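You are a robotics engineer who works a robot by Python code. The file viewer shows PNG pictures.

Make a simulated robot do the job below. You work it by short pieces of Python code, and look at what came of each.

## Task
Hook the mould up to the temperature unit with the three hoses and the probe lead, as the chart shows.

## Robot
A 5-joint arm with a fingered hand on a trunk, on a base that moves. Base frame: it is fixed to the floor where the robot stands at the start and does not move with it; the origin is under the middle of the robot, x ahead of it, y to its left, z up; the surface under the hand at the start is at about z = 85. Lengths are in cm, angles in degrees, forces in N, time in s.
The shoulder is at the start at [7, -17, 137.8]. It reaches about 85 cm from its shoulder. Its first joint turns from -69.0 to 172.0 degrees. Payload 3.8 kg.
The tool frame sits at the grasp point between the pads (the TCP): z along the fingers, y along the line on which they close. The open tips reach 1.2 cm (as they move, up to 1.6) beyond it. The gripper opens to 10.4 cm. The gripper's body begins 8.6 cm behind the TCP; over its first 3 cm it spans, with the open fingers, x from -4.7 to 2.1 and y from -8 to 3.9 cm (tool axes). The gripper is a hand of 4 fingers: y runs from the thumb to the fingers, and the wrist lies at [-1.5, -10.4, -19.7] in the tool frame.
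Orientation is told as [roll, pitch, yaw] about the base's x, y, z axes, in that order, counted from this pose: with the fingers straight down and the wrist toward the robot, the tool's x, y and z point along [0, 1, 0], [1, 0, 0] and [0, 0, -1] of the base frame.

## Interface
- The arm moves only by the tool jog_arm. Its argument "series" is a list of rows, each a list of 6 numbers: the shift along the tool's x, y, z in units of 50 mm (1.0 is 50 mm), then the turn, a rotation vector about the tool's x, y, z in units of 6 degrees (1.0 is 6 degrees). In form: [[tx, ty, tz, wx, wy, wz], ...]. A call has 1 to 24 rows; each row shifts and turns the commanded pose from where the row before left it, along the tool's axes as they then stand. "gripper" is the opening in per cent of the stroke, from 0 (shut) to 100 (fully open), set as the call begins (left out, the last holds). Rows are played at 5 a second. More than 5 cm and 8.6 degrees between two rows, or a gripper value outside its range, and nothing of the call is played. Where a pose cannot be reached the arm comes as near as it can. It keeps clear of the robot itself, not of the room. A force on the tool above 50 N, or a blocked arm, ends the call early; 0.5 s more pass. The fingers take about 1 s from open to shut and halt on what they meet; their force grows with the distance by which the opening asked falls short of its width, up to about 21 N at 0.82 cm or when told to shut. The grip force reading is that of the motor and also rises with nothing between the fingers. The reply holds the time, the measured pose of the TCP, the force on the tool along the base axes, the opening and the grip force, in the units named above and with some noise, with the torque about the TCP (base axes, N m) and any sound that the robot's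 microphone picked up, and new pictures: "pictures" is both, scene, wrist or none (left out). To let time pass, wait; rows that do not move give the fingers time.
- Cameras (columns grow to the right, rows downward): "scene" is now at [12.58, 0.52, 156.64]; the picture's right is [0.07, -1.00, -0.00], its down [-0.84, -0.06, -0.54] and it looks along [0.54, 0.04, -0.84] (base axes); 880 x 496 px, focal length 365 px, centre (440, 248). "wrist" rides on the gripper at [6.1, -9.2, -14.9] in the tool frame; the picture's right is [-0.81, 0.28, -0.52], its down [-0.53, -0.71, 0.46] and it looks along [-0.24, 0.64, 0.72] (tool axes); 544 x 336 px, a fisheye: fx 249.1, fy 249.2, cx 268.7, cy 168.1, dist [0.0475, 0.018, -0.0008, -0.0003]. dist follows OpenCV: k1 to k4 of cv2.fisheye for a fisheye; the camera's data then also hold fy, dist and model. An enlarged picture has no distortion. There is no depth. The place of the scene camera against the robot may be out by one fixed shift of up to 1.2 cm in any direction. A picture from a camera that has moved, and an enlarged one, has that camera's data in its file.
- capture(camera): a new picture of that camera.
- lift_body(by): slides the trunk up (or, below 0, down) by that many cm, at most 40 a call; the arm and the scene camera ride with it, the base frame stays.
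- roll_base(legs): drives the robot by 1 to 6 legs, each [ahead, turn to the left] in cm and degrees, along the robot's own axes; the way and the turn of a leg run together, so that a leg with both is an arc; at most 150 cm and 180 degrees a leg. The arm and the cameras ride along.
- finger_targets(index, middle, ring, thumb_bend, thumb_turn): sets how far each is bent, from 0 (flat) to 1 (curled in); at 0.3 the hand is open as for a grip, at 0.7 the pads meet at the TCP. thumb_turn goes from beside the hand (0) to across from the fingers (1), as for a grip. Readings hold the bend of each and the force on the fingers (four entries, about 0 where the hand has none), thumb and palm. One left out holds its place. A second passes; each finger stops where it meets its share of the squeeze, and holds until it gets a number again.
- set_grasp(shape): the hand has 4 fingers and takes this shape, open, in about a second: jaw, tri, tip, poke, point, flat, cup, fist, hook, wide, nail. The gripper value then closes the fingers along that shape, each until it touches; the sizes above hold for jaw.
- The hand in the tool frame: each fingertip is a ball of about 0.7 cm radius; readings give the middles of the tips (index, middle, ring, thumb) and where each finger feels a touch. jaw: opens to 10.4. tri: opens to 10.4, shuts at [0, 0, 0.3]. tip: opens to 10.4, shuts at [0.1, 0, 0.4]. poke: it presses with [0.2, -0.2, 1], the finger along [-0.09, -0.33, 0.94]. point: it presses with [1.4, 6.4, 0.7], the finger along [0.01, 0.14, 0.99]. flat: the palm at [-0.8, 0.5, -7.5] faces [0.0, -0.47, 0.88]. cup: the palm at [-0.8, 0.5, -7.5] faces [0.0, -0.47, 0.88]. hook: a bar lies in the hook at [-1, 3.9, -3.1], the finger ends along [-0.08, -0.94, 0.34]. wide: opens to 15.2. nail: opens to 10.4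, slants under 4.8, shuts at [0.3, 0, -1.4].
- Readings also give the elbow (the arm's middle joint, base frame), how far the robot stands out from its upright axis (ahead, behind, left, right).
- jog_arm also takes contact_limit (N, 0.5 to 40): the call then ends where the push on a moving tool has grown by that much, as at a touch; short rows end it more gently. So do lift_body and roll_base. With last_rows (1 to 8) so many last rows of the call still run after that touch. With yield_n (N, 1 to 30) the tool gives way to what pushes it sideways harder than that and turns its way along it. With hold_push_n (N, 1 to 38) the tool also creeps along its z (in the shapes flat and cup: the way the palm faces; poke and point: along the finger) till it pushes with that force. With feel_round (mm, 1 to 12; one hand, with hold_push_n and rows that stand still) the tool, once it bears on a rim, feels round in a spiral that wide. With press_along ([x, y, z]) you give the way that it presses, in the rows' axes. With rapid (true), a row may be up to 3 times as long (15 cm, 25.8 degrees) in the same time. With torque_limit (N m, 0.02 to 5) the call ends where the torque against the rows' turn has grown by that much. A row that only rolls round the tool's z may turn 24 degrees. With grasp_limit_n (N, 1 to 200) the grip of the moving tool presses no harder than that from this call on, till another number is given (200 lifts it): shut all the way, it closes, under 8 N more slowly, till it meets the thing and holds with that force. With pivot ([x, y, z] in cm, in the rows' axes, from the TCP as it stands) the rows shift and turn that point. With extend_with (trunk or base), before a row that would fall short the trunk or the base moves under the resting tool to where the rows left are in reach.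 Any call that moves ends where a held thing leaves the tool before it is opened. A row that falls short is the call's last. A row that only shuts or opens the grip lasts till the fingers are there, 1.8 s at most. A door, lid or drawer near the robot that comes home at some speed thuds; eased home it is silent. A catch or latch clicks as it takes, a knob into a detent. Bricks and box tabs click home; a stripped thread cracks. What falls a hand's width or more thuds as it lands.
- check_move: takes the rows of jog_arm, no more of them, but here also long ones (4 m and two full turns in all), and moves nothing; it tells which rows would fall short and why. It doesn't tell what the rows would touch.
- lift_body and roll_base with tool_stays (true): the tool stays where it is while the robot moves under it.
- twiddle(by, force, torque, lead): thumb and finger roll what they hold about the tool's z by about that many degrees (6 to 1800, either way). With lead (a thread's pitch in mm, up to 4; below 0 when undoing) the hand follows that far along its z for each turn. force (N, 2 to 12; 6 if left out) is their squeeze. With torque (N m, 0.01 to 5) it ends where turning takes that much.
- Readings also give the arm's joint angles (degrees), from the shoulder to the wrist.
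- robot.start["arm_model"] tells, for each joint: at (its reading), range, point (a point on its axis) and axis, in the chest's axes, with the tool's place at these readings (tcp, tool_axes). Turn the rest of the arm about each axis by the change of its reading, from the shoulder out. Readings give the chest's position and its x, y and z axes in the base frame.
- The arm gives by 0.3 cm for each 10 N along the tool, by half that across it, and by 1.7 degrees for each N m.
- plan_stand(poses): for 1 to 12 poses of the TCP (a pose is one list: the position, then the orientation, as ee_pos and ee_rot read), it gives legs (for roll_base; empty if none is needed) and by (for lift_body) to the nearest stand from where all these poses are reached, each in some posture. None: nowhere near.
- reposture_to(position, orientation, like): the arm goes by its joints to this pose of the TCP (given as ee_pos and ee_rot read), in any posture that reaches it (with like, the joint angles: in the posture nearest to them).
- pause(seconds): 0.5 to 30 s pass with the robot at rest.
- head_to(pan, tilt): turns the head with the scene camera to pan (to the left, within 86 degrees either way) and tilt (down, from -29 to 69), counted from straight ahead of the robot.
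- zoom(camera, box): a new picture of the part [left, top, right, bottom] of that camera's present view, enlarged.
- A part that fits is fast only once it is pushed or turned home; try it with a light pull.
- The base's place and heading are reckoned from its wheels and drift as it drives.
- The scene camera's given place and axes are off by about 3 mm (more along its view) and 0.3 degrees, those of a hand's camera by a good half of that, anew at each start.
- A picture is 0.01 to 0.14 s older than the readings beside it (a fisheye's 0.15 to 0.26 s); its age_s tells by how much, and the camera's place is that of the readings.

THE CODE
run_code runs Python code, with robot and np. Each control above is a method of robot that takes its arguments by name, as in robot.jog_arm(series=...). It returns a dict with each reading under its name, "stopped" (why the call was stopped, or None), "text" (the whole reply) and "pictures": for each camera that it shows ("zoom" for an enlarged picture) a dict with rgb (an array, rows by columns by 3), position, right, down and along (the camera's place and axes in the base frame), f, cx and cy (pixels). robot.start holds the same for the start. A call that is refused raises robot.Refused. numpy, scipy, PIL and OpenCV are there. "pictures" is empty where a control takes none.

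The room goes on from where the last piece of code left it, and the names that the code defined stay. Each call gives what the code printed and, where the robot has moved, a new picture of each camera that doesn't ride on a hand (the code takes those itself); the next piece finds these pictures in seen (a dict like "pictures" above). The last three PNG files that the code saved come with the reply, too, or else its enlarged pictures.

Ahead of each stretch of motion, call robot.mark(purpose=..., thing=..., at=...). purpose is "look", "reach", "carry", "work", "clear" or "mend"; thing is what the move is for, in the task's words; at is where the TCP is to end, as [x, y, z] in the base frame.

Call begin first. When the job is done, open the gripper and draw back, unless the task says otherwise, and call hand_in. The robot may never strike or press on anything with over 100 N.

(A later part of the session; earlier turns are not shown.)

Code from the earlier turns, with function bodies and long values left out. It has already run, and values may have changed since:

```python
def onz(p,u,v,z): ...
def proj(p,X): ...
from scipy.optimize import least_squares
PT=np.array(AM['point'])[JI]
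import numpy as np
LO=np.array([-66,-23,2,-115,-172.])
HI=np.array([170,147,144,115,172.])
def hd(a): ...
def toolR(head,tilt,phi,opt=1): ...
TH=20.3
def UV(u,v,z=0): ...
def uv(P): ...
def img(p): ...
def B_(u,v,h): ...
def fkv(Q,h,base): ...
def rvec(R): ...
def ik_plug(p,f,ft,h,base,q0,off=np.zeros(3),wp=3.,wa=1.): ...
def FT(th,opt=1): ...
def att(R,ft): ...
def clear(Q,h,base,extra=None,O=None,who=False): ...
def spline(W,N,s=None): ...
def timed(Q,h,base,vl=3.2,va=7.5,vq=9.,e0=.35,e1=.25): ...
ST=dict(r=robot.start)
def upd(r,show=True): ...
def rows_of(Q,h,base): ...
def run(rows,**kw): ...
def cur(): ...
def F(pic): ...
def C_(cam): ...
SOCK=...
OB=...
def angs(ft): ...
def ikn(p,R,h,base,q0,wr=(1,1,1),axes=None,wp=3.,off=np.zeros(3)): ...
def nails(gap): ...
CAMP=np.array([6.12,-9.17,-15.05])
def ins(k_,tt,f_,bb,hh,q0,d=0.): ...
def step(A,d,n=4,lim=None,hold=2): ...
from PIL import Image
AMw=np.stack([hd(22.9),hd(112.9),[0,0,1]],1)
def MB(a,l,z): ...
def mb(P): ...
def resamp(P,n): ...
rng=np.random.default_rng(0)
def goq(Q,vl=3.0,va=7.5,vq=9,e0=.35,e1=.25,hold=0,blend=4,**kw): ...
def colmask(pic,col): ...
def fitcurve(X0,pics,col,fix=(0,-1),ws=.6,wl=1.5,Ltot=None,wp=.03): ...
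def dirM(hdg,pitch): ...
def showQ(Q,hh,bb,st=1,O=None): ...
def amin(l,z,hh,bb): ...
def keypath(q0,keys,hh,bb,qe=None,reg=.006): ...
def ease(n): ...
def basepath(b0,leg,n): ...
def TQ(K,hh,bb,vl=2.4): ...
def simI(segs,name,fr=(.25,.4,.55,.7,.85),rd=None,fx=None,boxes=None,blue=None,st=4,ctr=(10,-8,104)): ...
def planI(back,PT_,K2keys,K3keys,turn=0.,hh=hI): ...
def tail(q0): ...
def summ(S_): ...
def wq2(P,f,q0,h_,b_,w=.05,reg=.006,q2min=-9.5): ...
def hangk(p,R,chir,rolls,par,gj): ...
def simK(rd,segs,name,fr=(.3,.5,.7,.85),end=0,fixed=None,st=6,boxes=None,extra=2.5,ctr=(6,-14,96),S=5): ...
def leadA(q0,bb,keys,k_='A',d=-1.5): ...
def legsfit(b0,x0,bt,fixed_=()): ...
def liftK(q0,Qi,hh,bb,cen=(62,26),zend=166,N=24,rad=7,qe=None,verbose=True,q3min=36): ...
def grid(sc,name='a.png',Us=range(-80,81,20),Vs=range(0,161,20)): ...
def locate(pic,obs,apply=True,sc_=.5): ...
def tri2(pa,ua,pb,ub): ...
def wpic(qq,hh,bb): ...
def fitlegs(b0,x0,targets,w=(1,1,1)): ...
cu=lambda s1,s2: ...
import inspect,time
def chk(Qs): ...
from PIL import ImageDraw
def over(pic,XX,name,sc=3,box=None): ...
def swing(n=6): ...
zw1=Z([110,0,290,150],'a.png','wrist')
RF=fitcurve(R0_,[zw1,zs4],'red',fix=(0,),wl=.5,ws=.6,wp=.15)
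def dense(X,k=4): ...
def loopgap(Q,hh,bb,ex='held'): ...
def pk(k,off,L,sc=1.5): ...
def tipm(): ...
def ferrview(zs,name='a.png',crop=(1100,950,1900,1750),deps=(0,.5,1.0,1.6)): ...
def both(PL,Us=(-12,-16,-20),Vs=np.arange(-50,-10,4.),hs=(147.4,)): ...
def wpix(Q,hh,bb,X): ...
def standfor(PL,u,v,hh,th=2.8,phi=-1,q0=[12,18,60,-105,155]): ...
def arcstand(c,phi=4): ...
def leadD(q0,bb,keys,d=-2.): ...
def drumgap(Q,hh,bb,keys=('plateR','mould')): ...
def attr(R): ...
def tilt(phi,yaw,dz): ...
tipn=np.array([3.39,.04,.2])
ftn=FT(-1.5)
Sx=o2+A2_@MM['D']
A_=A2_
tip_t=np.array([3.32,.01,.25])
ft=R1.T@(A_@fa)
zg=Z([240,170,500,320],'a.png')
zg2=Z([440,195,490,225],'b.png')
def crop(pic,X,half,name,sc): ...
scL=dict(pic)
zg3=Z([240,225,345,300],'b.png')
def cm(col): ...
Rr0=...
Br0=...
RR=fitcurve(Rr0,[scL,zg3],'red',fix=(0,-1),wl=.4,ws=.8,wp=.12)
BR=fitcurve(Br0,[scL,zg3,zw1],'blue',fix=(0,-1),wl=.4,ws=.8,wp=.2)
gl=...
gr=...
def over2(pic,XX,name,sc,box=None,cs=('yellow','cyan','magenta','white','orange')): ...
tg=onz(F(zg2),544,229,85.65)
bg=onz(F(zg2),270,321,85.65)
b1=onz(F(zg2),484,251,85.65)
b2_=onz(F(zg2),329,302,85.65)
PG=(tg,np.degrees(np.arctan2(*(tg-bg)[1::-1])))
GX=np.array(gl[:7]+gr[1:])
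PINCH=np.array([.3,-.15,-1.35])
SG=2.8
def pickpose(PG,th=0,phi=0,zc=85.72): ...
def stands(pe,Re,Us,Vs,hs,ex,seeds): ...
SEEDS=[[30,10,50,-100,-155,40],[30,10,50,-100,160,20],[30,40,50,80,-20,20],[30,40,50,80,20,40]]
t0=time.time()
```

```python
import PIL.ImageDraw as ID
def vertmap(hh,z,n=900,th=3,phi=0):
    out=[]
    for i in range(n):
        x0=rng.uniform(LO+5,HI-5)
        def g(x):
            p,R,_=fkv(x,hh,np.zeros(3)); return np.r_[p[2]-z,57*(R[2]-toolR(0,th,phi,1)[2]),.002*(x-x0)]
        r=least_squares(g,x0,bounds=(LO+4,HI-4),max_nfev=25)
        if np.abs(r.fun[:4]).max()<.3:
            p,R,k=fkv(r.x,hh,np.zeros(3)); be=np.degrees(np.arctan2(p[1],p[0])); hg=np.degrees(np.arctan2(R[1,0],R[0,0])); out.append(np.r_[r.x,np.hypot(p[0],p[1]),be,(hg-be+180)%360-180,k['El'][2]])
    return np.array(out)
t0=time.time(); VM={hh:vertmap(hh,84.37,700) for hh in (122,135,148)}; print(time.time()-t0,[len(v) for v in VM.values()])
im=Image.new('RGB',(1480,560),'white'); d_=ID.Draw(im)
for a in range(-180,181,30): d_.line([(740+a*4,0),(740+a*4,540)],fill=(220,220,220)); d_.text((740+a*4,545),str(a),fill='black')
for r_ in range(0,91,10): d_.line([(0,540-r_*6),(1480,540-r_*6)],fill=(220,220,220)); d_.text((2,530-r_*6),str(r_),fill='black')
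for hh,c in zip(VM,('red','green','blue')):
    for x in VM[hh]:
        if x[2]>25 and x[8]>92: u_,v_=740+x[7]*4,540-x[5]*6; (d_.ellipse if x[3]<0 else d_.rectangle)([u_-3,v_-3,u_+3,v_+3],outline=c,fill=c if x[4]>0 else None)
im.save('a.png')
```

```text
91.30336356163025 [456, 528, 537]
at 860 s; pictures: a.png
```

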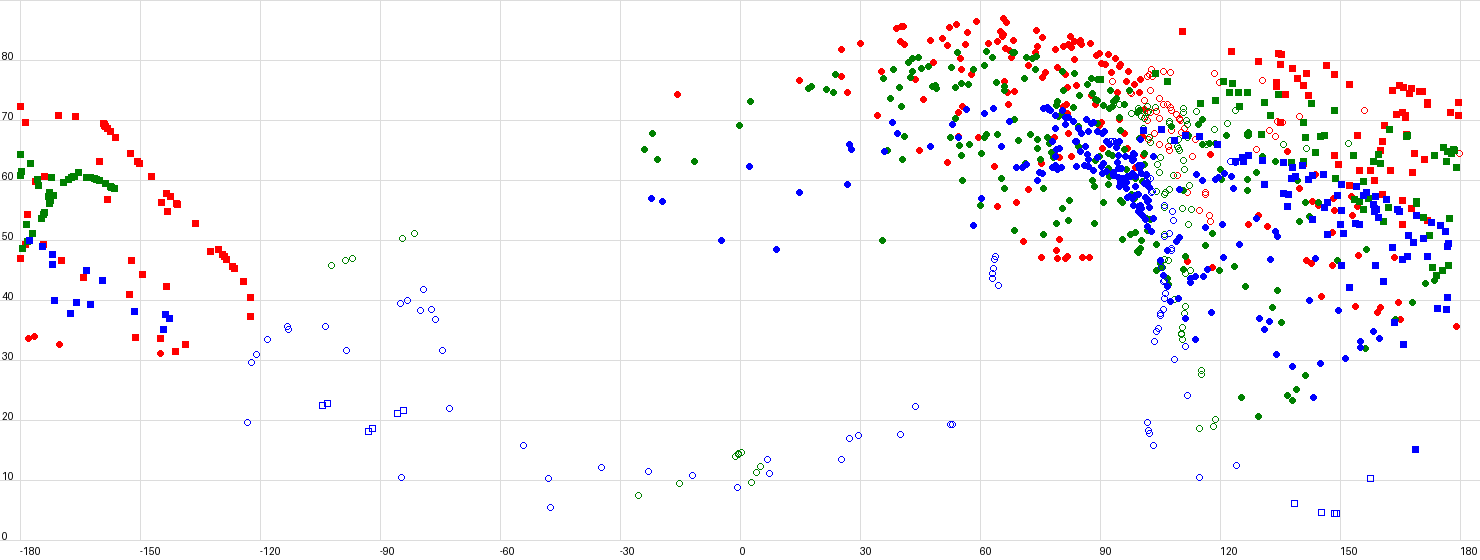

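```python
def GT(th): return PINCH+SG*FT(th)
def nailH(th=0): 
    f=FT(th); return (np.array([[.3,1.25,-1.4],[.3,-1.55,-1.45],[.2,-3,-2.2],[.3,2.9,-2.],PINCH+2.5*f,PINCH+1.*f,PINCH-1.*f,PINCH-2.3*f]),np.array([.7,.7,.95,.95,.25,.7,.7,.35]))
ONL={k:OB[k] for k in OB if k not in('blue1','blue2','blue3','sMP')}
for u,v in ((-12,-50),(-12,-40),(-18,-45),(-24,-45),(-24,-35),(-28,-42),(-18,-30)):
    for H in (35,45,55,65,75):
        bb=B_(u,v,H); qq,ph,er=ins('MP',GT(3),FT(3),bb,148.5,[10,10,90,-100,150],d=1.2)
        if er<.05: print(u,v,H,qq.round(0),'phi',ph,{k:v_[0] for k,v_ in clear(qq,148.5,bb,nailH(3),O=ONL,who=True).items() if v_[0]<1.5},[x[0] for x in loopgap(qq,148.5,bb,nailH(3))[:2]])
Rrev=toolR(PG[1]+180,0,0,1); prev=np.r_[(PG[0]-SG*hd(PG[1]))[:2],85.72]-Rrev@PINCH
for x in stands(prev,Rrev,(-13,-9),np.arange(-60,-29,10),(123,130,137),nails(2.6),[[30,60,50,-40,90,10],[30,40,50,40,60,30]]): print(x)
```

```text
-12 -50 45 [  1. -16.  92. -75. 132.] phi 60.9 {'mould': 0.4} [(-1.8, 4), (-1.0, 15)]
-12 -50 55 [  1.  -8.  97. -82. 144.] phi 53.8 {'mould': 0.4} [(-1.2, 4), (-0.6, 15)]
-12 -50 65 [  2.  -0.  98. -94. 154.] phi 42.4 {'mould': 0.4} [(-1.4, 8), (-0.6, 7)]
-12 -50 75 [   8.    7.   92. -112.  162.] phi 23.1 {'mould': 0.4} [(-1.2, 14), (-1.4, 7)]
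-12 -40 35 [ -8. -18. 101. -81. 120.] phi 58.4 {'mould': 0.4} [(-1.6, 4), (-0.8, 15)]
-12 -40 45 [ -8. -10. 106. -86. 132.] phi 52.4 {'mould': 0.4} [(-1.2, 8), (-0.5, 15)]
-12 -40 55 [ -9.  -3. 109. -93. 144.] phi 44.2 {'mould': 0.4} [(-1.4, 8), (-0.5, 7)]
-12 -40 65 [  -7.    5.  109. -105.  155.] phi 31.7 {'mould': 0.4} [(-1.4, 14), (-1.1, 7)]
-18 -45 35 [  6. -16.  87. -80. 125.] phi 57.2 {'mould': 0.4} [(-1.5, 4), (-0.8, 15)]
-18 -45 45 [  6.  -8.  92. -87. 135.] phi 50.1 {'mould': 0.4} [(-1.3, 8), (-0.3, 15)]
-18 -45 55 [  6.  -0.  94. -96. 144.] phi 40.3 {'mould': 0.4} [(-1.4, 8), (-0.7, 7)]
-18 -45 65 [   8.    7.   92. -108.  152.] phi 26.3 {'mould': 0.4} [(-1.4, 14), (-1.4, 7)]
-24 -45 35 [ 17. -11.  75. -82. 127.] phi 51.8 {'mould': 0.4} [(-1.3, 8), (-0.4, 15)]
-24 -45 45 [ 16.  -3.  80. -90. 135.] phi 43.7 {'mould': 0.4} [(-1.4, 8), (-0.5, 7)]
-24 -45 55 [ 16.   5.  82. -99. 143.] phi 33.0 {'mould': 0.4} [(-1.3, 14), (-1.1, 7)]
-24 -45 65 [  16.   12.   78. -109.  149.] phi 19.2 {'mould': 0.4} [(-1.1, 7), (-1.4, 7)]
-24 -35 35 [  9.  -4.  90. -93. 125.] phi 43.6 {'mould': 0.4} [(-1.4, 8), (-0.5, 7)]
-24 -35 45 [   7.    4.   93. -100.  134.] phi 34.5 {'mould': 0.4} [(-1.2, 14), (-1.0, 7)]
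-24 -35 55 [   6.   11.   93. -109.  142.] phi 22.9 {'mould': 0.4} [(-1.2, 14), (-1.4, 7)]
-28 -42 35 [ 21.  -7.  71. -85. 126.] phi 46.3 {'mould': 0.4} [(-1.4, 8), (-0.4, 7)]
-28 -42 45 [ 20.   1.  75. -93. 134.] phi 37.7 {'mould': 0.4} [(-1.3, 8), (-0.8, 7)]
-28 -42 55 [  19.    9.   76. -102.  141.] phi 26.7 {'mould': 0.4} [(-1.4, 14), (-1.3, 7)]
-28 -42 65 [  19.   16.   72. -110.  146.] phi 13.3 {'mould': 0.4} [(-0.9, 7), (-1.2, 7)]
-18 -30 35 [ -4.  -4. 105. -95. 124.] phi 43.4 {'mould': 0.4} [(-1.4, 8), (-0.5, 7)]
-18 -30 45 [  -6.    3.  107. -101.  134.] phi 34.9 {'mould': 0.4} [(-1.2, 14), (-1.0, 7)]
-18 -30 55 [  -7.   10.  108. -110.  144.] phi 23.7 {'mould': 0.4} [(-1.3, 14), (-1.4, 7)]
(-13, -60, 20.1, 123, [51, 6, 45, -59, 6], (6, ''))
(-13, -40, 66.7, 130, [-60, 78, 52, 7, 126], (6, ''))
(-13, -30, 48.9, 123, [-61, 95, 53, 15, 127], (6, ''))
(-9, -60, 21.1, 123, [41, 6, 64, -69, 8], (6, ''))
(-9, -60, 22.1, 130, [39, 7, 53, -56, 9], (6, ''))
(-9, -60, 23.9, 137, [42, 8, 33, -39, 10], (6, ''))
(-9, -50, 2.4, 123, [49, -5, 48, -61, -6], (6, ''))
(-9, -50, 79.0, 137, [-56, 65, 57, -5, 123], (6, ''))
(-9, -40, 56.4, 130, [-61, 87, 70, -5, 126], (6, ''))
(-9, -40, 73.2, 137, [-51, 62, 46, 7, 113], (6, ''))
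(-9, -30, 38.9, 123, [-61, 104, 69, 5, 128], (6, ''))
(-9, -30, 55.5, 130, [-56, 79, 54, 10, 116], (6, ''))
at 860 s; pictures: none, as the robot has not moved
```

```python
def vert_at(P,hh,bb,seed,th=0,phi=0):
    """upright hand with its pinch at P; the heading is what comes out"""
    def g(x):
        p,R,_=fkv(x,hh,bb); return np.r_[p+R@PINCH-P,57*(R[2]-toolR(0,th,phi,1)[2])]
    r=least_squares(g,np.array(seed,float),bounds=(LO+4,HI-4),max_nfev=60)
    return (r.x,attr(fkv(r.x,hh,bb)[1])[0]-22.9) if r.cost<.01 else None
SB=B_(-9.5,-30,55)
for hh in (130,138,147):
    print('h',hh)
    for a_,l_ in ((28,-35),(22,-35),(16,-35),(22,-42),(14,-42)):
        P=MB(a_,l_,85.72); res=[]
        for sd in ([10,30,70,-100,130],[-50,80,70,30,110],[-30,60,90,60,60],[30,30,60,80,-20],[-20,60,70,-60,110],[-60,100,100,-20,110]):
            x=vert_at(P,hh,SB,sd)
            if x and x[0][2]>25 and not any(np.abs(x[0]-y[0]).max()<3 for y in res): res.append(x)
        print('  ',a_,l_,[(x[0].round(0).astype(int).tolist(),round(x[1]),round(float(clear(x[0],hh,SB,None,O={k:OB[k] for k in ('mould','plateR','unit')})),1)) for x in res])
```

```text
h 130
   28 -35 []
   22 -35 []
   16 -35 []
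   22 -42 []
   14 -42 []
h 138
   28 -35 []
   22 -35 []
   16 -35 []
   22 -42 []
   14 -42 []
h 147
   28 -35 [([-60, 30, 91, -62, 156], 8, 15.6), ([-59, 33, 50, 47, 27], 149, 23.2)]
   22 -35 [([-62, 24, 93, -64, 162], -2, 17.7), ([-62, 28, 51, 49, 21], 150, 25.4)]
   16 -35 []
   22 -42 []
   14 -42 []
at 860 s; pictures: none, as the robot has not moved
```

```python
print(SB,uv(SB),MB(28,-35,85.72),uv(MB(28,-35,85.72)))
for x in ([-60,30,91,-62,156],[-59,33,50,47,27],[-56,79,54,10,116]):
    p,R,k=fkv(np.array(x,float),147 if x[1]<70 else 130,SB); print(mb(p),uv(p),attr(R),mb(k['Sh']),mb(k['El']),mb(k['W']))
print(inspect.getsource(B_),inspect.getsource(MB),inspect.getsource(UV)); print(TH)
```

```text
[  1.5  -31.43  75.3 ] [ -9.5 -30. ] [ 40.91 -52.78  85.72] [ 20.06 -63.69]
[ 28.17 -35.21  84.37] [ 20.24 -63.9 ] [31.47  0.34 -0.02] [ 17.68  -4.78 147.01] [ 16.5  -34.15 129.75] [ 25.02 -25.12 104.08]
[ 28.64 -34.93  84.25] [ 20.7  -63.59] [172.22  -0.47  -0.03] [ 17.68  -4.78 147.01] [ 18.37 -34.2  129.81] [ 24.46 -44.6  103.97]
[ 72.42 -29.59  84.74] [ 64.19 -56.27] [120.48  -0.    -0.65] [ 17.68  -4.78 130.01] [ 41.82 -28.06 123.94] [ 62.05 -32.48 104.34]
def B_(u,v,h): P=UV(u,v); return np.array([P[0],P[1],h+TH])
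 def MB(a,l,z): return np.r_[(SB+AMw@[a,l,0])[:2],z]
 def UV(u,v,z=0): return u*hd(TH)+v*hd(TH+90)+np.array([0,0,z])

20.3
at 860 s; pictures: none, as the robot has not moved
```

```python
import inspect
print(SB if np.ndim(SB)==1 and len(SB)==3 else type(SB))
SB=RF[0]-AMw@np.array([-4.2,0,0])
print(SB, mb(SOCK['B'][0]), mb(SOCK['A'][0]), mb(SOCK['UP'][0]), mb(SOCK['MP'][0]))
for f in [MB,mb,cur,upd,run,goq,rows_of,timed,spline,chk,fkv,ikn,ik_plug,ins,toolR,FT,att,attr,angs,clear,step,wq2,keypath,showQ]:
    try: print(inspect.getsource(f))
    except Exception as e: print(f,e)
```

```text
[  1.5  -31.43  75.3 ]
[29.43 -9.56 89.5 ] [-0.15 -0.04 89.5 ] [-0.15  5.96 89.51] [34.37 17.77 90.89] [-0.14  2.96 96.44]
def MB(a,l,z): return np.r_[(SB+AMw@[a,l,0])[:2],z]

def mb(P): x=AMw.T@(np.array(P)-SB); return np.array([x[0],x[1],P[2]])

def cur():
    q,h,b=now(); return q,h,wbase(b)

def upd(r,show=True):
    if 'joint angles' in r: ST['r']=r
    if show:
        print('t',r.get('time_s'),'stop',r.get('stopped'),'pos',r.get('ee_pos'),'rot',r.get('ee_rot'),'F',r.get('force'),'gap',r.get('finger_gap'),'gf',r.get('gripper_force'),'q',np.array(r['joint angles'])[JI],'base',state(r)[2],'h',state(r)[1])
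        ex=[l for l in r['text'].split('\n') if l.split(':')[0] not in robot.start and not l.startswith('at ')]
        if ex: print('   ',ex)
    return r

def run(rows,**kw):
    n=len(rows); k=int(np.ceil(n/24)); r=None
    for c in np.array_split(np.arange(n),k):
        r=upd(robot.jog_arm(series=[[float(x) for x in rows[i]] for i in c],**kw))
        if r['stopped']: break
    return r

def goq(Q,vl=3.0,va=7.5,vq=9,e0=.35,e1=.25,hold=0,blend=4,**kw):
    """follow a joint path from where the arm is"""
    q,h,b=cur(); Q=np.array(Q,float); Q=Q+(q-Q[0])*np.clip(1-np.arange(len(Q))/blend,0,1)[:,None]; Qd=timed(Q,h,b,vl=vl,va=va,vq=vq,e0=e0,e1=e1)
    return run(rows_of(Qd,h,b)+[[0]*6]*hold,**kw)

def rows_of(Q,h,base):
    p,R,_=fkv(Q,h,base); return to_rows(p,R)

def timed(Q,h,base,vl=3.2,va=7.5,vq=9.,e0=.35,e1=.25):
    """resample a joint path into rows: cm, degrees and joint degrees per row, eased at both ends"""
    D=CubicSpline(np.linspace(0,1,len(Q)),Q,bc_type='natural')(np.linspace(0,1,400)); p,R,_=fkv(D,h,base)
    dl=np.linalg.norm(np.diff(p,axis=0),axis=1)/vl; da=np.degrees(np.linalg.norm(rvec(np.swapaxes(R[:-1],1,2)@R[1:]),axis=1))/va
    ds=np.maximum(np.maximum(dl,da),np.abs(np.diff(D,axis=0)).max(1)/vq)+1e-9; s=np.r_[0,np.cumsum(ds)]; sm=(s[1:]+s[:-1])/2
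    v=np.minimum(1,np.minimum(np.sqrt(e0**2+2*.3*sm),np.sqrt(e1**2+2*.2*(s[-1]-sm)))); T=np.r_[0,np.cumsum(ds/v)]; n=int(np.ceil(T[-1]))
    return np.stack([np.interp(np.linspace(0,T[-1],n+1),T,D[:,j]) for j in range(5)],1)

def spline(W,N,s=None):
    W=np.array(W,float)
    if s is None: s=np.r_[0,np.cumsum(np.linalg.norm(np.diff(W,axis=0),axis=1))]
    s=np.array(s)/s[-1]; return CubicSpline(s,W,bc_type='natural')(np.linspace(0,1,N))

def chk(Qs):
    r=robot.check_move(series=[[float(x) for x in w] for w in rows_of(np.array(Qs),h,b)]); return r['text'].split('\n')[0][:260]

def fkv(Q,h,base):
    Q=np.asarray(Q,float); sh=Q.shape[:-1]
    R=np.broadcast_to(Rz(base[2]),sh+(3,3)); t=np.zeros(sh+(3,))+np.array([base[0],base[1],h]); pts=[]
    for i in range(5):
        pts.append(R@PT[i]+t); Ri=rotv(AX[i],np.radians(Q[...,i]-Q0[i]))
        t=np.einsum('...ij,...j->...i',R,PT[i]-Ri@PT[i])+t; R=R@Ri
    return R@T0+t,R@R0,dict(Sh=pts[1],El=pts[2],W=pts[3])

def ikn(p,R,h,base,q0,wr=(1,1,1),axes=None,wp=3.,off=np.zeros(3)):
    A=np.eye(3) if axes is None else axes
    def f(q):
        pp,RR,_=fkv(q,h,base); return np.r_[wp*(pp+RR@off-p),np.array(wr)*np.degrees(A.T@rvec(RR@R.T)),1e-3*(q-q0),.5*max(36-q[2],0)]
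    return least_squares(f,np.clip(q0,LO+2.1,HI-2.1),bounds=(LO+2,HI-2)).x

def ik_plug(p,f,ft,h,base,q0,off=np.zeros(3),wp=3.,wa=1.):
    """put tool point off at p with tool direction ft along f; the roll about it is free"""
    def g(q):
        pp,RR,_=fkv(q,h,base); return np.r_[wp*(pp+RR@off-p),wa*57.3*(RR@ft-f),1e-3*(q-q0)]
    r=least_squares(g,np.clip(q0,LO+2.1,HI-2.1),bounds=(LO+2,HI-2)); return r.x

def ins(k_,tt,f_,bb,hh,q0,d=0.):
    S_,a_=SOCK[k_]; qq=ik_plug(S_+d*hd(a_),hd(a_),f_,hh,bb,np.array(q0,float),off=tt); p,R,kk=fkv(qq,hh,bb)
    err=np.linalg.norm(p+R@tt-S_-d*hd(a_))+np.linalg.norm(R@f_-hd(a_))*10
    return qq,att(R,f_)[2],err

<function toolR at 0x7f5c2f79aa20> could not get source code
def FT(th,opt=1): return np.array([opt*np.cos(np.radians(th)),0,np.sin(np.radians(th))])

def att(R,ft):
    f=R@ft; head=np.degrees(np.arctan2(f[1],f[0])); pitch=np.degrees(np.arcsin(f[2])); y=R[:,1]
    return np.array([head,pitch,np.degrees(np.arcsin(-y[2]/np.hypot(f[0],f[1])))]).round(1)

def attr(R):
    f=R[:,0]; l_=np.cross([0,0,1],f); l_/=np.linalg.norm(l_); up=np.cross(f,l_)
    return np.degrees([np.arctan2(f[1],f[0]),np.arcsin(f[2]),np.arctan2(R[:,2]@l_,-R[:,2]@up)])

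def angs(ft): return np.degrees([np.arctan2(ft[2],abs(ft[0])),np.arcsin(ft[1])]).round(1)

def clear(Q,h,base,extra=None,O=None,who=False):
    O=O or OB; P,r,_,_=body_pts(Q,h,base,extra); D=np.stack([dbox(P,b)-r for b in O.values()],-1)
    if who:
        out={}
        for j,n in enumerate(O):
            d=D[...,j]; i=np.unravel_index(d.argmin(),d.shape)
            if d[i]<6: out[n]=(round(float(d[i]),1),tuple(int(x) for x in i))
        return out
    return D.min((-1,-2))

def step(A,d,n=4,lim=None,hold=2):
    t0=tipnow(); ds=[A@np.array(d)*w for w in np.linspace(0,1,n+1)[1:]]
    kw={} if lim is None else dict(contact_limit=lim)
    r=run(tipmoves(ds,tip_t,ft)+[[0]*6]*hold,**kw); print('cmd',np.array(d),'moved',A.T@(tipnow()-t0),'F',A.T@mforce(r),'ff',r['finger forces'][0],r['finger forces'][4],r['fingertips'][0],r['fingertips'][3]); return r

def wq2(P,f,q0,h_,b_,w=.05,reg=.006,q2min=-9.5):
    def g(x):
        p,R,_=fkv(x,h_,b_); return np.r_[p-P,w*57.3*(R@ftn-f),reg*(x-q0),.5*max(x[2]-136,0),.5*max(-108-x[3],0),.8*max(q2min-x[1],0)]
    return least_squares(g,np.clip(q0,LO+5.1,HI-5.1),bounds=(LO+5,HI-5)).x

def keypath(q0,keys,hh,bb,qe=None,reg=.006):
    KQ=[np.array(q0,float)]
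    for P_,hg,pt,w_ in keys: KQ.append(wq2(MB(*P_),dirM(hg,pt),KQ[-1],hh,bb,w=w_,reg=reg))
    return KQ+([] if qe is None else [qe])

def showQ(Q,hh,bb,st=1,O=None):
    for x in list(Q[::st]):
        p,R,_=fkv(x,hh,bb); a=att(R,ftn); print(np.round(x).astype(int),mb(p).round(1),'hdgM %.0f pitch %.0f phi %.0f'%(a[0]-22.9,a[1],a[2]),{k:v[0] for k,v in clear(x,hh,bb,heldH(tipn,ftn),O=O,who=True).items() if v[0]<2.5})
at 860 s; pictures: none, as the robot has not moved
```

```python
q,h,b=cur(); print(q,h,b,uv(b),b[2]-TH); print(A_,Sx,tip_t,ft,tipn,ftn)
s=C_('scene'); w=C_('wrist'); img(s).resize((1760,992),Image.LANCZOS).save('s.png'); img(w).resize((1088,672),Image.LANCZOS).save('w.png')
r=ST['r']; print(r['text'])
```

```text
[-16.1  -1.5 107.9 -89.6 114.4] 147.49 [ -2.23 -37.09  47.45] [-14.96 -34.01] 27.146594104045104
[[ 0.92 -0.39 -0.  ]
 [ 0.39  0.92 -0.  ]
 [ 0.    0.    1.  ]] [ 34.17 -20.67  89.46] [0.55 0.5  0.3 ] [1.   0.   0.02] [3.39 0.04 0.2 ] [ 1.    0.   -0.03]
time_s: 859.8
ee_pos: [27.82, -17.63, 90.08]
ee_rot: [1.7, 39.2, -60.4]
force: [0.3, 5.1, -2.2]
mean force: [-1.54, 4.35, -1.31]
torque: [0.04, -0.02, 0.12]
finger_gap: 0.39
gripper_force: 11.5
shape: fingers
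bend: [0.62, 0.56, 0.95, 0.74, 0.96]
finger forces: [8.8, 0.0, 0.0, 0.0, 14.8, 0.0]
fingertips: [[0.76, 1.72, 0.46], [-1.08, 2.46, 0.4], [-2.46, -0.73, -5.55], [1.25, -0.1, 0.11]]
touch: [[0.8, 1.36, 0.13], -, -, [1.46, 0.32, 0.01]]
joint angles: [-16.1, -1.5, 0.0, 107.9, 0.0, -89.6, 114.4]
elbow: [11.2, -45.52, 114.06]
joints allow a turn about the tool's z of: [0.0, 0.0]
trunk travel left (down, up): [-92.7, 1.3]
robot x, y, heading: [-1.99, -35.92, 53.5]
stands out: [38.8, 27.2, 30.9, 30.9]
chest position: [-2.14, -36.11, 147.49]
chest axes: [[0.5966, 0.8026, -0.0005], [-0.8026, 0.5966, -0.0004], [0.0, 0.0006, 1.0]]
head pan, tilt: [-40.0, 54.9]
at 860 s; pictures: s.png, w.png
```

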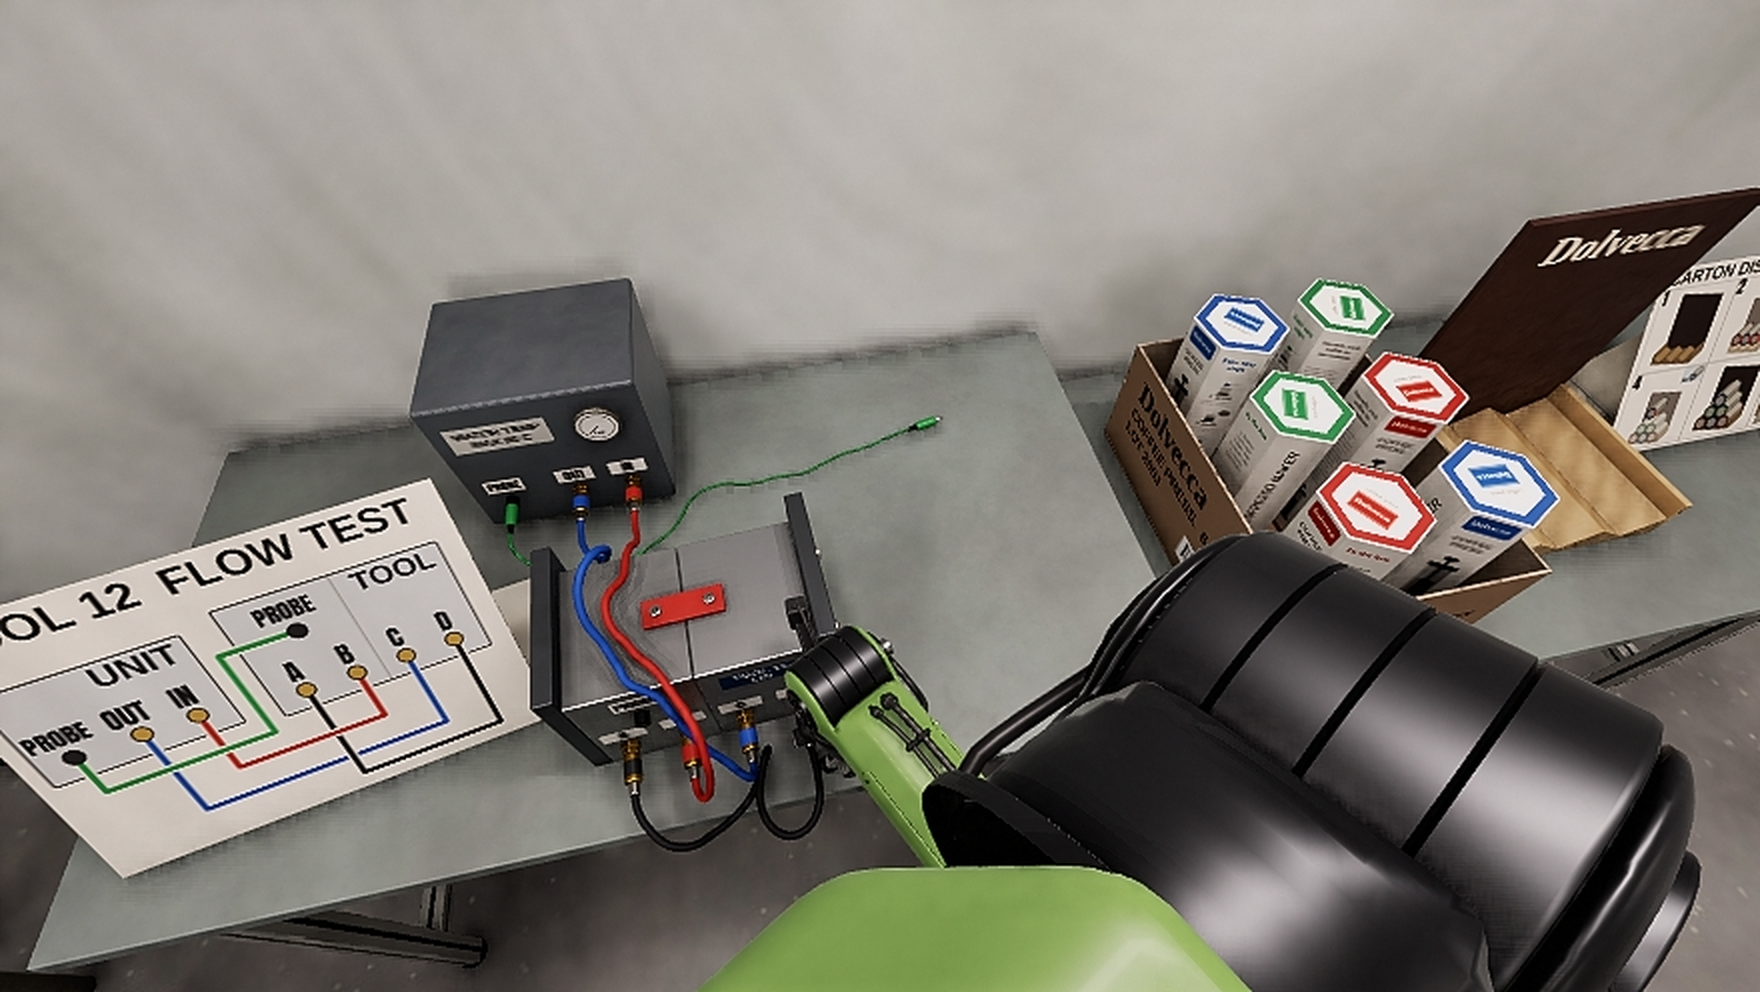

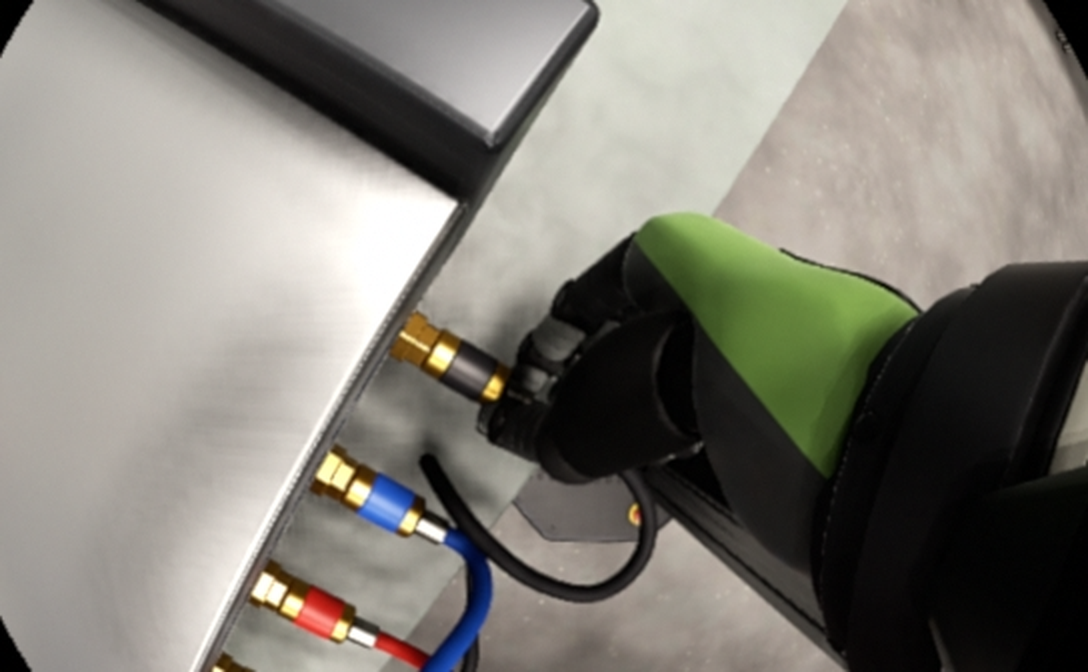

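```python
np.set_printoptions(precision=2,suppress=True,linewidth=200)
def reach_hdgs(P,hh,bb,phi=0,th=0):
    out=[]
    for s0 in ([-56,79,54,10,116],[-50,70,70,0,0],[39,7,53,-56,9],[0,20,90,-70,30],[-30,40,90,-40,60],[-30,40,90,-40,-100],[30,10,90,-70,150]):
        r=vert_at(P,hh,bb,s0,th,phi)
        if r is not None and r[0][2]>25 and not any(np.abs(r[0]-o[0]).max()<3 for o in out): out.append(r)
    return out
for st in ((-12.5,-40,66),(-9.5,-30,55)):
  bb=B_(*st)
  for hh in (130,):
    print(st,hh)
    for a in (38,30,22,14,6):
        print(a,[[ (int(o[1])) for o in reach_hdgs(MB(a,l,85.72),hh,bb)] for l in (-28,-33,-38,-44)])
```

```text
(-12.5, -40, 66) 130
38 [[], [113], [110], [92]]
30 [[-193], [-196], [-201], [146]]
22 [[], [], [], []]
14 [[], [], [], []]
6 [[], [], [], []]
(-9.5, -30, 55) 130
38 [[], [92], [], []]
30 [[-200], [155], [147], [132]]
22 [[], [], [], [-195]]
14 [[], [], [], []]
6 [[], [], [], []]
at 860 s; pictures: none, as the robot has not moved
```

```python
def all_vert(P,hh,bb,th=0,phi=0,step_=3):
    """upright hand: scan the heading, keep those the arm reaches"""
    out=[]
    seeds=[[-56,79,54,10,116],[39,7,53,-56,9],[0,20,90,-70,30],[-30,40,90,-40,60],[-30,40,90,-40,-100],[30,10,90,-70,150],[60,60,60,-20,-60],[100,70,60,0,-100],[0,80,60,0,0],[-50,60,70,-20,160]]
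    for s0 in seeds:
        r=vert_at(P,hh,bb,s0,th,phi)
        if r is not None and r[0][2]>25 and not any(np.abs(r[0]-o[0]).max()<3 for o in out): out.append(r)
    return out
import time
t0=time.time()
st=(-12.5,-40,66); bb=B_(*st)
for hh in (115,122,130,138):
    print(st,hh)
    for a in (38,30,22,14):
        print(a,[[ (int(o[1])%360) for o in all_vert(MB(a,l,85.72),hh,bb)] for l in (-28,-33,-38,-44)])
print(time.time()-t0)
```

```text
(-12.5, -40, 66) 115
38 [[174], [], [], []]
30 [[], [], [], []]
22 [[], [], [], []]
14 [[], [], [], []]
(-12.5, -40, 66) 122
38 [[155], [151], [143], []]
30 [[], [], [186], []]
22 [[], [], [], []]
14 [[], [], [], []]
(-12.5, -40, 66) 130
38 [[], [113], [110], [92]]
30 [[167], [164], [159], [146]]
22 [[], [], [], []]
14 [[], [], [], []]
(-12.5, -40, 66) 138
38 [[], [], [], []]
30 [[], [102, 119], [89, 122], [82, 114]]
22 [[158, 87], [160, 78], [158], [149]]
14 [[71], [], [], []]
25.13095498085022
at 860 s; pictures: none, as the robot has not moved
```

```python
seeds=[[-56,79,54,10,116,55],[39,7,53,-56,9,22],[0,20,90,-70,30,0],[-30,40,90,-40,-100,30],[60,60,60,-20,-60,-30],[-20,0,100,-90,110,30],[0,0,70,-70,80,20]]
def pinchpose(P,hM,th=0,phi=0):
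    R=toolR(hM+22.9,th,phi,1); return np.array(P)-R@PINCH,R
t0=time.time()
for a,l in ((30,-35),(20,-35),(10,-35)):
  for hM in (-20,0,25):
    pe,Re=pinchpose(MB(a,l,85.72),hM)
    o=stands(pe,Re,(-12,),(-30,-42),(132,140,147),nails(3),seeds)
    print((a,l),hM); 
    for x in o: print('    ',x)
print(time.time()-t0)
```

```text
(30, -35) -20
     (-12, -30, 37.9, 132, [31, 38, 43, -99, 117], (5.3, 'plateR'))
     (-12, -42, 44.5, 132, [31, 35, 46, -106, 126], (6, ''))
(30, -35) 0
     (-12, -30, 36.3, 132, [21, 39, 59, -96, 104], (5.9, 'plateR'))
     (-12, -30, 41.6, 140, [22, 38, 37, -78, 108], (5.7, 'plateR'))
     (-12, -42, 44.7, 132, [21, 37, 62, -104, 112], (6, ''))
     (-12, -42, 49.1, 140, [22, 35, 42, -86, 116], (6, ''))
(30, -35) 25
     (-12, -30, 32.8, 132, [14, 38, 71, -85, 85], (6, ''))
     (-12, -30, 38.3, 140, [12, 38, 54, -70, 91], (6, ''))
     (-12, -42, 43.1, 132, [12, 38, 75, -94, 95], (6, ''))
     (-12, -42, 48.0, 140, [9, 37, 60, -79, 101], (6, ''))
     (-12, -42, 55.0, 147, [12, 36, 35, -61, 105], (6, ''))
(20, -35) -20
     (-12, -30, 32.5, 140, [14, 30, 60, -100, 125], (3.8, 'plateR'))
     (-12, -30, 37.3, 147, [18, 30, 36, -82, 128], (3.8, 'plateR'))
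     (-12, -42, 40.6, 140, [15, 27, 62, -107, 134], (3.8, 'plateR'))
     (-12, -42, 44.5, 147, [19, 26, 40, -89, 137], (3.8, 'plateR'))
(20, -35) 0
     (-12, -30, 30.1, 132, [7, 35, 86, -108, 109], (3.0, 'plateR'))
     (-12, -30, 34.3, 140, [4, 33, 72, -94, 114], (3.0, 'plateR'))
     (-12, -30, 39.4, 147, [5, 32, 53, -78, 118], (3.0, 'plateR'))
     (-12, -42, 44.0, 140, [4, 30, 75, -102, 123], (3.0, 'plateR'))
     (-12, -42, 48.3, 147, [5, 29, 57, -87, 126], (3.0, 'plateR'))
(20, -35) 25
     (-12, -30, 28.5, 132, [-1, 37, 95, -95, 91], (4.7, 'plateR'))
     (-12, -30, 34.5, 140, [-6, 37, 82, -81, 99], (4.7, 'plateR'))
     (-12, -30, 41.6, 147, [-8, 36, 65, -67, 106], (4.7, 'plateR'))
     (-12, -42, 41.0, 132, [-3, 36, 99, -104, 103], (4.7, 'plateR'))
     (-12, -42, 46.3, 140, [-8, 35, 86, -90, 110], (4.7, 'plateR'))
     (-12, -42, 52.4, 147, [-9, 33, 70, -77, 115], (4.7, 'plateR'))
(10, -35) -20
     (-12, -30, 28.4, 140, [-2, 27, 85, -109, 130], (3.0, 'plateR'))
     (-12, -30, 32.2, 147, [-1, 26, 68, -95, 134], (3.0, 'plateR'))
     (-12, -42, 41.6, 147, [0, 21, 71, -102, 143], (3.0, 'plateR'))
(10, -35) 0
     (-12, -30, 32.0, 140, [-12, 32, 93, -100, 121], (2.9, 'plateR'))
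     (-12, -30, 37.4, 147, [-13, 30, 78, -87, 126], (2.9, 'plateR'))
     (-12, -42, 44.0, 140, [-12, 28, 96, -109, 131], (2.9, 'plateR'))
     (-12, -42, 48.3, 147, [-12, 26, 80, -95, 135], (2.9, 'plateR'))
(10, -35) 25
     (-12, -30, 27.1, 132, [-17, 38, 114, -100, 100], (4.7, 'plateR'))
     (-12, -30, 35.4, 140, [-25, 38, 100, -85, 111], (4.7, 'plateR'))
     (-12, -30, 45.0, 147, [-29, 36, 85, -71, 121], (4.7, 'plateR'))
     (-12, -42, 42.7, 132, [-20, 36, 118, -110, 114], (4.7, 'plateR'))
     (-12, -42, 49.7, 140, [-26, 34, 104, -96, 123], (4.7, 'plateR'))
     (-12, -42, 57.2, 147, [-28, 32, 89, -82, 129], (4.7, 'plateR'))
11.952283143997192
at 860 s; pictures: none, as the robot has not moved
```

```python
PGc=np.r_[(PG[0]-SG*hd(PG[1]))[:2],85.72]; hG=PG[1]-22.9
print(mb(PGc),hG,PT[1],PT[2],PT[3])
def posres(q_,hh,bb,P,hM,th,phi):
    pe,Re=pinchpose(P,hM,th,phi); p,R,_=fkv(q_,hh,bb); return np.r_[3*(p-pe),np.degrees(rvec(R@Re.T))]
def solve3(u,v,hT,th3=0,x0=None,same=True):
    # x: H,h1,h3,a,l,phi2,th1,qa(5),qb(5),qc(5)
    x0=np.array([49,125,132,33,-33,0,0, -50,85,55,10,110, -55,100,55,60,110, 25,37,50,-100,112],float) if x0 is None else x0
    lo=np.r_[0,110,115,8,-52,-18,-15,np.tile(np.r_[LO[:2]+6,36,-108,LO[4]+6],3)]; hi=np.r_[90,148,148,42,-27,18,15,np.tile(np.r_[HI[:3]-6,108,HI[4]-6],3)]
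    def g(x):
        bb=B_(u,v,x[0]); P=MB(x[3],x[4],85.72)
        return np.r_[posres(x[7:12],x[1],bb,PGc,hG+180,x[6],0),posres(x[12:17],x[1],bb,P,hT+180,x[6],x[5]),posres(x[17:22],x[2],bb,P,hT,th3,0),.004*x[5],.006*x[6],.002*(x[2]-x[1])]
    r=least_squares(g,np.clip(x0,lo+.01,hi-.01),bounds=(lo,hi),max_nfev=200); return r.x,np.abs(r.fun[:18]).max()
for u,v in ((-11,-34),(-11,-40),(-11,-46),(-14,-40)):
    for hT in (-20,-5,10):
        x,e=solve3(u,v,hT); print((u,v),hT,'err %.2f'%e,x[:7].round(1),x[7:12].round(0),x[12:17].round(0),x[17:].round(0))
```

```text
[ 38.2  -38.04  85.72] -81.58184763420812 [  7.   -16.92   0.01] [ 13.02 -50.46   0.85] [ 25.78 -35.72 -19.95]
(-11, -34) -20 err 0.00 [ 41.3 121.7 134.4  27.9 -28.4   0.6   3.4] [-60. 105.  67.   7. 133.] [-54. 104.  76.  35.  81.] [  25.   32.   54. -108.  128.]
(-11, -34) -5 err 0.01 [ 43.  120.7 136.8  24.9 -27.    1.4  11.1] [-55.  99.  62.  16. 131.] [-58. 108.  71.  52.  76.] [  13.   32.   69. -105.  122.]
(-11, -34) 10 err 0.00 [ 41.8 121.9 135.8  23.7 -28.7   0.2   3.4] [-60. 105.  67.   7. 132.] [-60. 108.  72.  53.  58.] [   4.   34.   82. -102.  112.]
(-11, -40) -20 err 0.00 [ 48.9 124.8 140.9  26.9 -27.    0.5   5. ] [-60.  99.  69.   2. 134.] [-54.  99.  80.  28.  83.] [ 29.  29.  36. -96. 135.]
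(-11, -40) -5 err 0.00 [ 47.7 124.2 137.3  24.2 -27.    0.6   5.2] [-60. 101.  70.   2. 135.] [-57. 103.  81.  36.  73.] [  13.   30.   69. -108.  126.]
(-11, -40) 10 err 0.00 [ 48.4 124.5 135.9  22.1 -27.    0.2   5.1] [-60. 100.  69.   2. 134.] [-60. 105.  79.  44.  61.] [   3.   32.   85. -108.  118.]
(-11, -46) -20 err 0.00 [ 52.2 125.1 142.   24.9 -27.    0.4   7.3] [-60. 100.  73.  -2. 138.] [-54.  99.  86.  22.  87.] [ 29.  26.  36. -97. 140.]
(-11, -46) -5 err 0.08 [ 52.3 125.2 141.6  24.8 -29.9   5.3   7.6] [-60.  99.  73.  -1. 138.] [-60. 105.  78.  36.  79.] [ 16.  29.  55. -99. 130.]
(-11, -46) 10 err 0.02 [ 60.4 128.9 148.   19.9 -27.   -4.2   6.4] [-59.  87.  67.  -0. 132.] [-60.  91.  79.  42.  59.] [  3.  27.  60. -88. 130.]
(-14, -40) -20 err 0.00 [ 47.4 120.8 133.9  26.5 -27.    0.7   6.7] [-60. 104.  63.  11. 138.] [-53. 104.  75.  36.  88.] [  30.   32.   47. -108.  131.]
(-14, -40) -5 err 0.06 [ 50.4 122.3 140.6  24.3 -27.1  -1.4   6.3] [-60. 100.  61.  10. 136.] [-55. 101.  71.  46.  74.] [ 19.  31.  51. -96. 126.]
(-14, -40) 10 err 0.03 [ 56.5 125.1 147.7  22.7 -27.   -2.3   4.8] [-60.  91.  57.  10. 132.] [-60.  95.  66.  54.  59.] [ 10.  31.  45. -78. 122.]
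at 860 s; pictures: none, as the robot has not moved
```

```python
def solve4(u,v,hT,a,l,th3=0,x0=None):
    # x: H,h1,h3,phi1,phi3,phi2,th1,qa(5),qb(5),qc(5)
    x0=np.array([49,125,134,0,0,0,0, -55,90,60,10,125, -55,100,65,45,80, 22,35,55,-100,118],float) if x0 is None else x0
    lo=np.r_[0,110,115,-4,-4,-22,-15,np.tile(np.r_[LO[:2]+4,34,-110,LO[4]+6],3)]; hi=np.r_[90,148,148,4,4,22,15,np.tile(np.r_[HI[:3]-6,108,HI[4]-6],3)]
    def g(x):
        bb=B_(u,v,x[0]); P=MB(a,l,85.72)
        return np.r_[posres(x[7:12],x[1],bb,PGc,hG+180,x[6],x[3]),posres(x[12:17],x[1],bb,P,hT+180,x[6],x[5]),posres(x[17:22],x[2],bb,P,hT,th3,x[4]),.004*x[5],.006*x[6],.002*(x[2]-x[1]),.02*x[3],.02*x[4]]
    r=least_squares(g,np.clip(x0,lo+.01,hi-.01),bounds=(lo,hi),max_nfev=120); return r.x,np.abs(r.fun[:18]).max()
t0=time.time()
for u,v in ((-11,-32),(-11,-40)):
  for a,l in ((31,-30),(28,-34),(24,-36)):
    for hT in (-20,-5):
        x,e=solve4(u,v,hT,a,l); bb=B_(u,v,x[0]); print((u,v),(a,l),hT,'err %.2f'%e,x[:7].round(1),x[7:12].round(0),x[12:17].round(0),x[17:].round(0),drumgap(x[17:],x[2],bb)[0])
print(time.time()-t0)
```

```text
(-11, -32) (31, -30) -20 err 0.00 [ 44.1 123.9 136.1  -0.9  -0.5  10.2  -2. ] [-62. 101.  66.   3. 128.] [-62. 107.  67.  34.  80.] [ 32.  36.  34. -95. 124.] {'plateR': 4.34, 'mould': 7.73}
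(-11, -32) (31, -30) -5 err 0.01 [ 49.4 126.8 140.5  -4.   -3.2  10.   -9.5] [-62.  94.  68.  -9. 121.] [-62.  98.  65.  35.  58.] [ 22.  38.  34. -83. 118.] {'plateR': 2.9, 'mould': 6.31}
(-11, -32) (28, -34) -20 err 0.00 [ 35.7 119.8 130.8  -0.1  -0.1   0.6   0.2] [-62. 114.  68.   7. 135.] [-53. 106.  70.  42.  76.] [  25.   35.   59. -110.  120.] {'plateR': 5.37, 'mould': 8.54}
(-11, -32) (28, -34) -5 err 0.00 [ 38.5 121.2 136.6  -0.2  -0.2   7.3  -0.1] [-62. 110.  67.   6. 133.] [-61. 110.  64.  49.  66.] [ 17.  35.  58. -96. 114.] {'plateR': 5.06, 'mould': 8.36}
(-11, -32) (24, -36) -20 err 0.00 [ 31.1 117.3 133.    0.6   1.3 -17.8   0.9] [-62. 122.  68.   9. 139.] [-41.  93.  73.  51.  67.] [  20.   32.   67. -110.  121.] {'plateR': 6.64, 'mould': 9.7}
(-11, -32) (24, -36) -5 err 0.00 [ 33.  118.4 133.5   0.    0.   -4.5   0.3] [-62. 118.  68.   7. 137.] [-53. 105.  69.  56.  62.] [  12.   35.   74. -105.  112.] {'plateR': 5.45, 'mould': 8.42}
(-11, -40) (31, -30) -20 err 0.04 [ 51.7 126.8 135.1  -4.   -4.   10.   -4. ] [-62.  97.  74. -12. 129.] [-62. 103.  73.  23.  82.] [  32.   36.   34. -101.  130.] {'plateR': 4.54, 'mould': 7.9}
(-11, -40) (31, -30) -5 err 0.63 [ 55.4 128.2 140.2  -4.   -4.    9.7  -7.1] [-62.  92.  72. -14. 125.] [-62.  97.  70.  29.  64.] [ 23.  37.  34. -88. 123.] {'plateR': 3.57, 'mould': 6.9}
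(-11, -40) (28, -34) -20 err 0.00 [ 41.6 121.9 133.1  -0.5  -0.2   3.1   3.1] [-62. 112.  73.  -1. 139.] [-55. 106.  75.  34.  82.] [  26.   32.   55. -110.  127.] {'plateR': 6.46, 'mould': 9.71}
(-11, -40) (28, -34) -5 err 0.00 [ 49.6 125.6 144.4  -0.9  -0.3   6.6   1.2] [-62. 100.  71.  -3. 133.] [-62. 101.  67.  42.  68.] [ 21.  33.  34. -81. 123.] {'plateR': 6.03, 'mould': 9.42}
(-11, -40) (24, -36) -20 err 0.00 [ 36.3 119.1 135.4   0.8   2.4 -19.    4.4] [-62. 121.  73.   3. 145.] [-41.  91.  79.  44.  70.] [  20.   29.   65. -110.  128.] {'plateR': 7.54, 'mould': 10.63}
(-11, -40) (24, -36) -5 err 0.00 [ 39.8 121.  135.3  -0.2   0.   -5.3   3.5] [-62. 115.  74.   0. 141.] [-53. 102.  74.  49.  66.] [  12.   32.   73. -107.  119.] {'plateR': 5.43, 'mould': 8.45}
24.889084815979004
at 860 s; pictures: none, as the robot has not moved
```

```python
SM,aM=SOCK['MP']; print(SM,aM)
def seeMP(q_,hh,bb,X=None):
    """height margin of the sight line from the hand camera to the mouth over the mould's top front edge"""
    X=SM if X is None else X
    p,R,_=fkv(q_,hh,bb); c=mb(p+R@CAMP); x=mb(X)
    if c[0]<=1.2: return 9.,c.round(1)
    t=(1.2-x[0])/(c[0]-x[0]); return round(float(x[2]+t*(c[2]-x[2])-101.4),1),c.round(1)
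for th in (0,8,15,22):
  for st in ((-11,-40,50),(-11,-40,58),(-11,-40,65),(-18,-38,52),(-18,-38,60),(-24,-38,55)):
    bb=B_(*st); o=[]
    for d in (-1,1.25):
        q_,ph,e=ins('MP',GT(th),FT(th),bb,148.5,[-20,10,110,-90,120],d); o.append((q_,ph,e))
    print(th,st,o[1][0].round(0),'phi',o[0][1],o[1][1],'err %.2f'%o[1][2],seeMP(o[0][0],148.5,bb),{k:v[0] for k,v in clear(o[1][0],148.5,bb,nailH(th),O={k:ONL[k] for k in ONL},who=True).items() if v[0]<3})
```

```text
[28.16 -6.89 96.44] 22.9
0 (-11, -40, 50) [ -8.  -7. 108. -92. 136.] phi 50.1 47.1 err 0.00 (5.4, array([  1.9,  -1.8, 112.2])) {'mould': 0.3, 'sB': 2.8, 'pB': 2.7}
0 (-11, -40, 58) [  -8.   -1.  109. -100.  145.] phi 42.9 39.0 err 0.00 (5.8, array([  1.9,   0.2, 112.6])) {'mould': 0.3}
0 (-11, -40, 65) [  -6.    4.  108. -109.  153.] phi 34.0 29.1 err 0.00 (5.9, array([  1.9,   2.8, 112.8])) {'mould': 0.3}
0 (-18, -38, 52) [   2.    2.   99. -104.  139.] phi 36.3 33.5 err 0.00 (5.9, array([  1.9,   2.1, 112.8])) {'mould': 0.3}
0 (-18, -38, 60) [   3.    8.   98. -113.  146.] phi 25.9 22.8 err 0.00 (5.8, array([  1.9,   5.1, 112.7])) {'mould': 0.3}
0 (-24, -38, 55) [  11.    9.   87. -109.  140.] phi 25.4 23.4 err 0.00 (5.8, array([  1.9,   5.2, 112.7])) {'mould': 0.3}
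8 (-11, -40, 50) [-14.  -8. 110. -79. 140.] phi 57.4 54.8 err 0.00 (9.0, array([ -0.1,  -4.3, 111.8])) {'mould': 0.3, 'sB': 2.4, 'pB': 2.1}
8 (-11, -40, 58) [-15.  -2. 113. -85. 150.] phi 53.1 49.3 err 0.00 (9.0, array([ -0.1,  -3.1, 112.3])) {'mould': 0.3, 'sB': 2.7, 'pB': 2.4}
8 (-11, -40, 65) [-15.   4. 114. -92. 159.] phi 47.5 42.2 err 0.00 (9.0, array([ -0.1,  -1.5, 112.8])) {'mould': 0.3, 'pB': 2.9}
8 (-18, -38, 52) [ -4.   2. 105. -93. 145.] phi 44.6 41.6 err 0.00 (9.0, array([ -0.1,  -0.7, 113. ])) {'mould': 0.3, 'pB': 2.9}
8 (-18, -38, 60) [  -4.    8.  105. -101.  152.] phi 36.1 32.4 err 0.00 (9.0, array([ -0.1,   1.8, 113.4])) {'mould': 0.3}
8 (-24, -38, 55) [   5.    9.   94. -101.  146.] phi 33.3 30.8 err 0.00 (9.0, array([ -0.1,   2.6, 113.4])) {'mould': 0.3}
15 (-11, -40, 50) [-18.  -9. 110. -67. 144.] phi 63.9 61.8 err 0.00 (9.0, array([ -1.9,  -6.3, 111. ])) {'mould': 0.3, 'sB': 2.1, 'pB': 1.7}
15 (-11, -40, 58) [-21.  -2. 113. -69. 155.] phi 62.3 59.0 err 0.00 (9.0, array([ -1.9,  -5.9, 111.3])) {'mould': 0.3, 'sB': 2.3, 'pB': 1.8}
15 (-11, -40, 65) [-23.   4. 116. -72. 165.] phi 60.7 55.5 err 0.00 (9.0, array([ -1.9,  -5.5, 111.5])) {'mould': 0.3, 'sB': 2.5, 'pB': 2.0}
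15 (-18, -38, 52) [ -9.   2. 107. -81. 150.] phi 52.7 49.6 err 0.00 (9.0, array([ -1.9,  -3.3, 112.6])) {'mould': 0.3, 'sB': 2.8, 'pB': 2.3}
15 (-18, -38, 60) [-11.   8. 109. -89. 159.] phi 46.4 42.2 err 0.00 (9.0, array([ -1.9,  -1.5, 113.1])) {'mould': 0.3, 'pB': 2.7}
15 (-24, -38, 55) [ -0.   9.  99. -91. 152.] phi 41.4 38.5 err 0.00 (9.0, array([ -1.9,  -0. , 113.5])) {'mould': 0.3}
22 (-11, -40, 50) [-22. -10. 109. -54. 149.] phi 70.7 69.1 err 0.00 (9.0, array([ -3.7,  -8.1, 109.9])) {'mould': 0.3, 'sB': 1.9, 'pB': 1.4}
22 (-11, -40, 58) [-25.  -3. 112. -52. 162.] phi 72.0 69.5 err 0.00 (9.0, array([ -3.7,  -8.4, 109.6])) {'mould': 0.3, 'sB': 1.9, 'pB': 1.4}
22 (-11, -40, 65) [-28.   3. 115. -56. 170.] phi 73.5 65.9 err 0.69 (9.0, array([ -3.5,  -8.7, 109.3])) {'mould': 0.5, 'sB': 2.1, 'pB': 1.5}
22 (-18, -38, 52) [-14.   1. 108. -68. 157.] phi 61.6 58.6 err 0.00 (9.0, array([ -3.7,  -5.8, 111.5])) {'mould': 0.3, 'sB': 2.4, 'pB': 1.8}
22 (-18, -38, 60) [-17.   9. 111. -72. 168.] phi 59.1 54.3 err 0.00 (9.0, array([ -3.7,  -5.2, 111.8])) {'mould': 0.3, 'sB': 2.6, 'pB': 2.0}
22 (-24, -38, 55) [ -6.   9. 102. -79. 160.] phi 51.0 47.6 err 0.00 (9.0, array([ -3.7,  -2.9, 112.8])) {'mould': 0.3, 'pB': 2.3}
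at 860 s; pictures: none, as the robot has not moved
```

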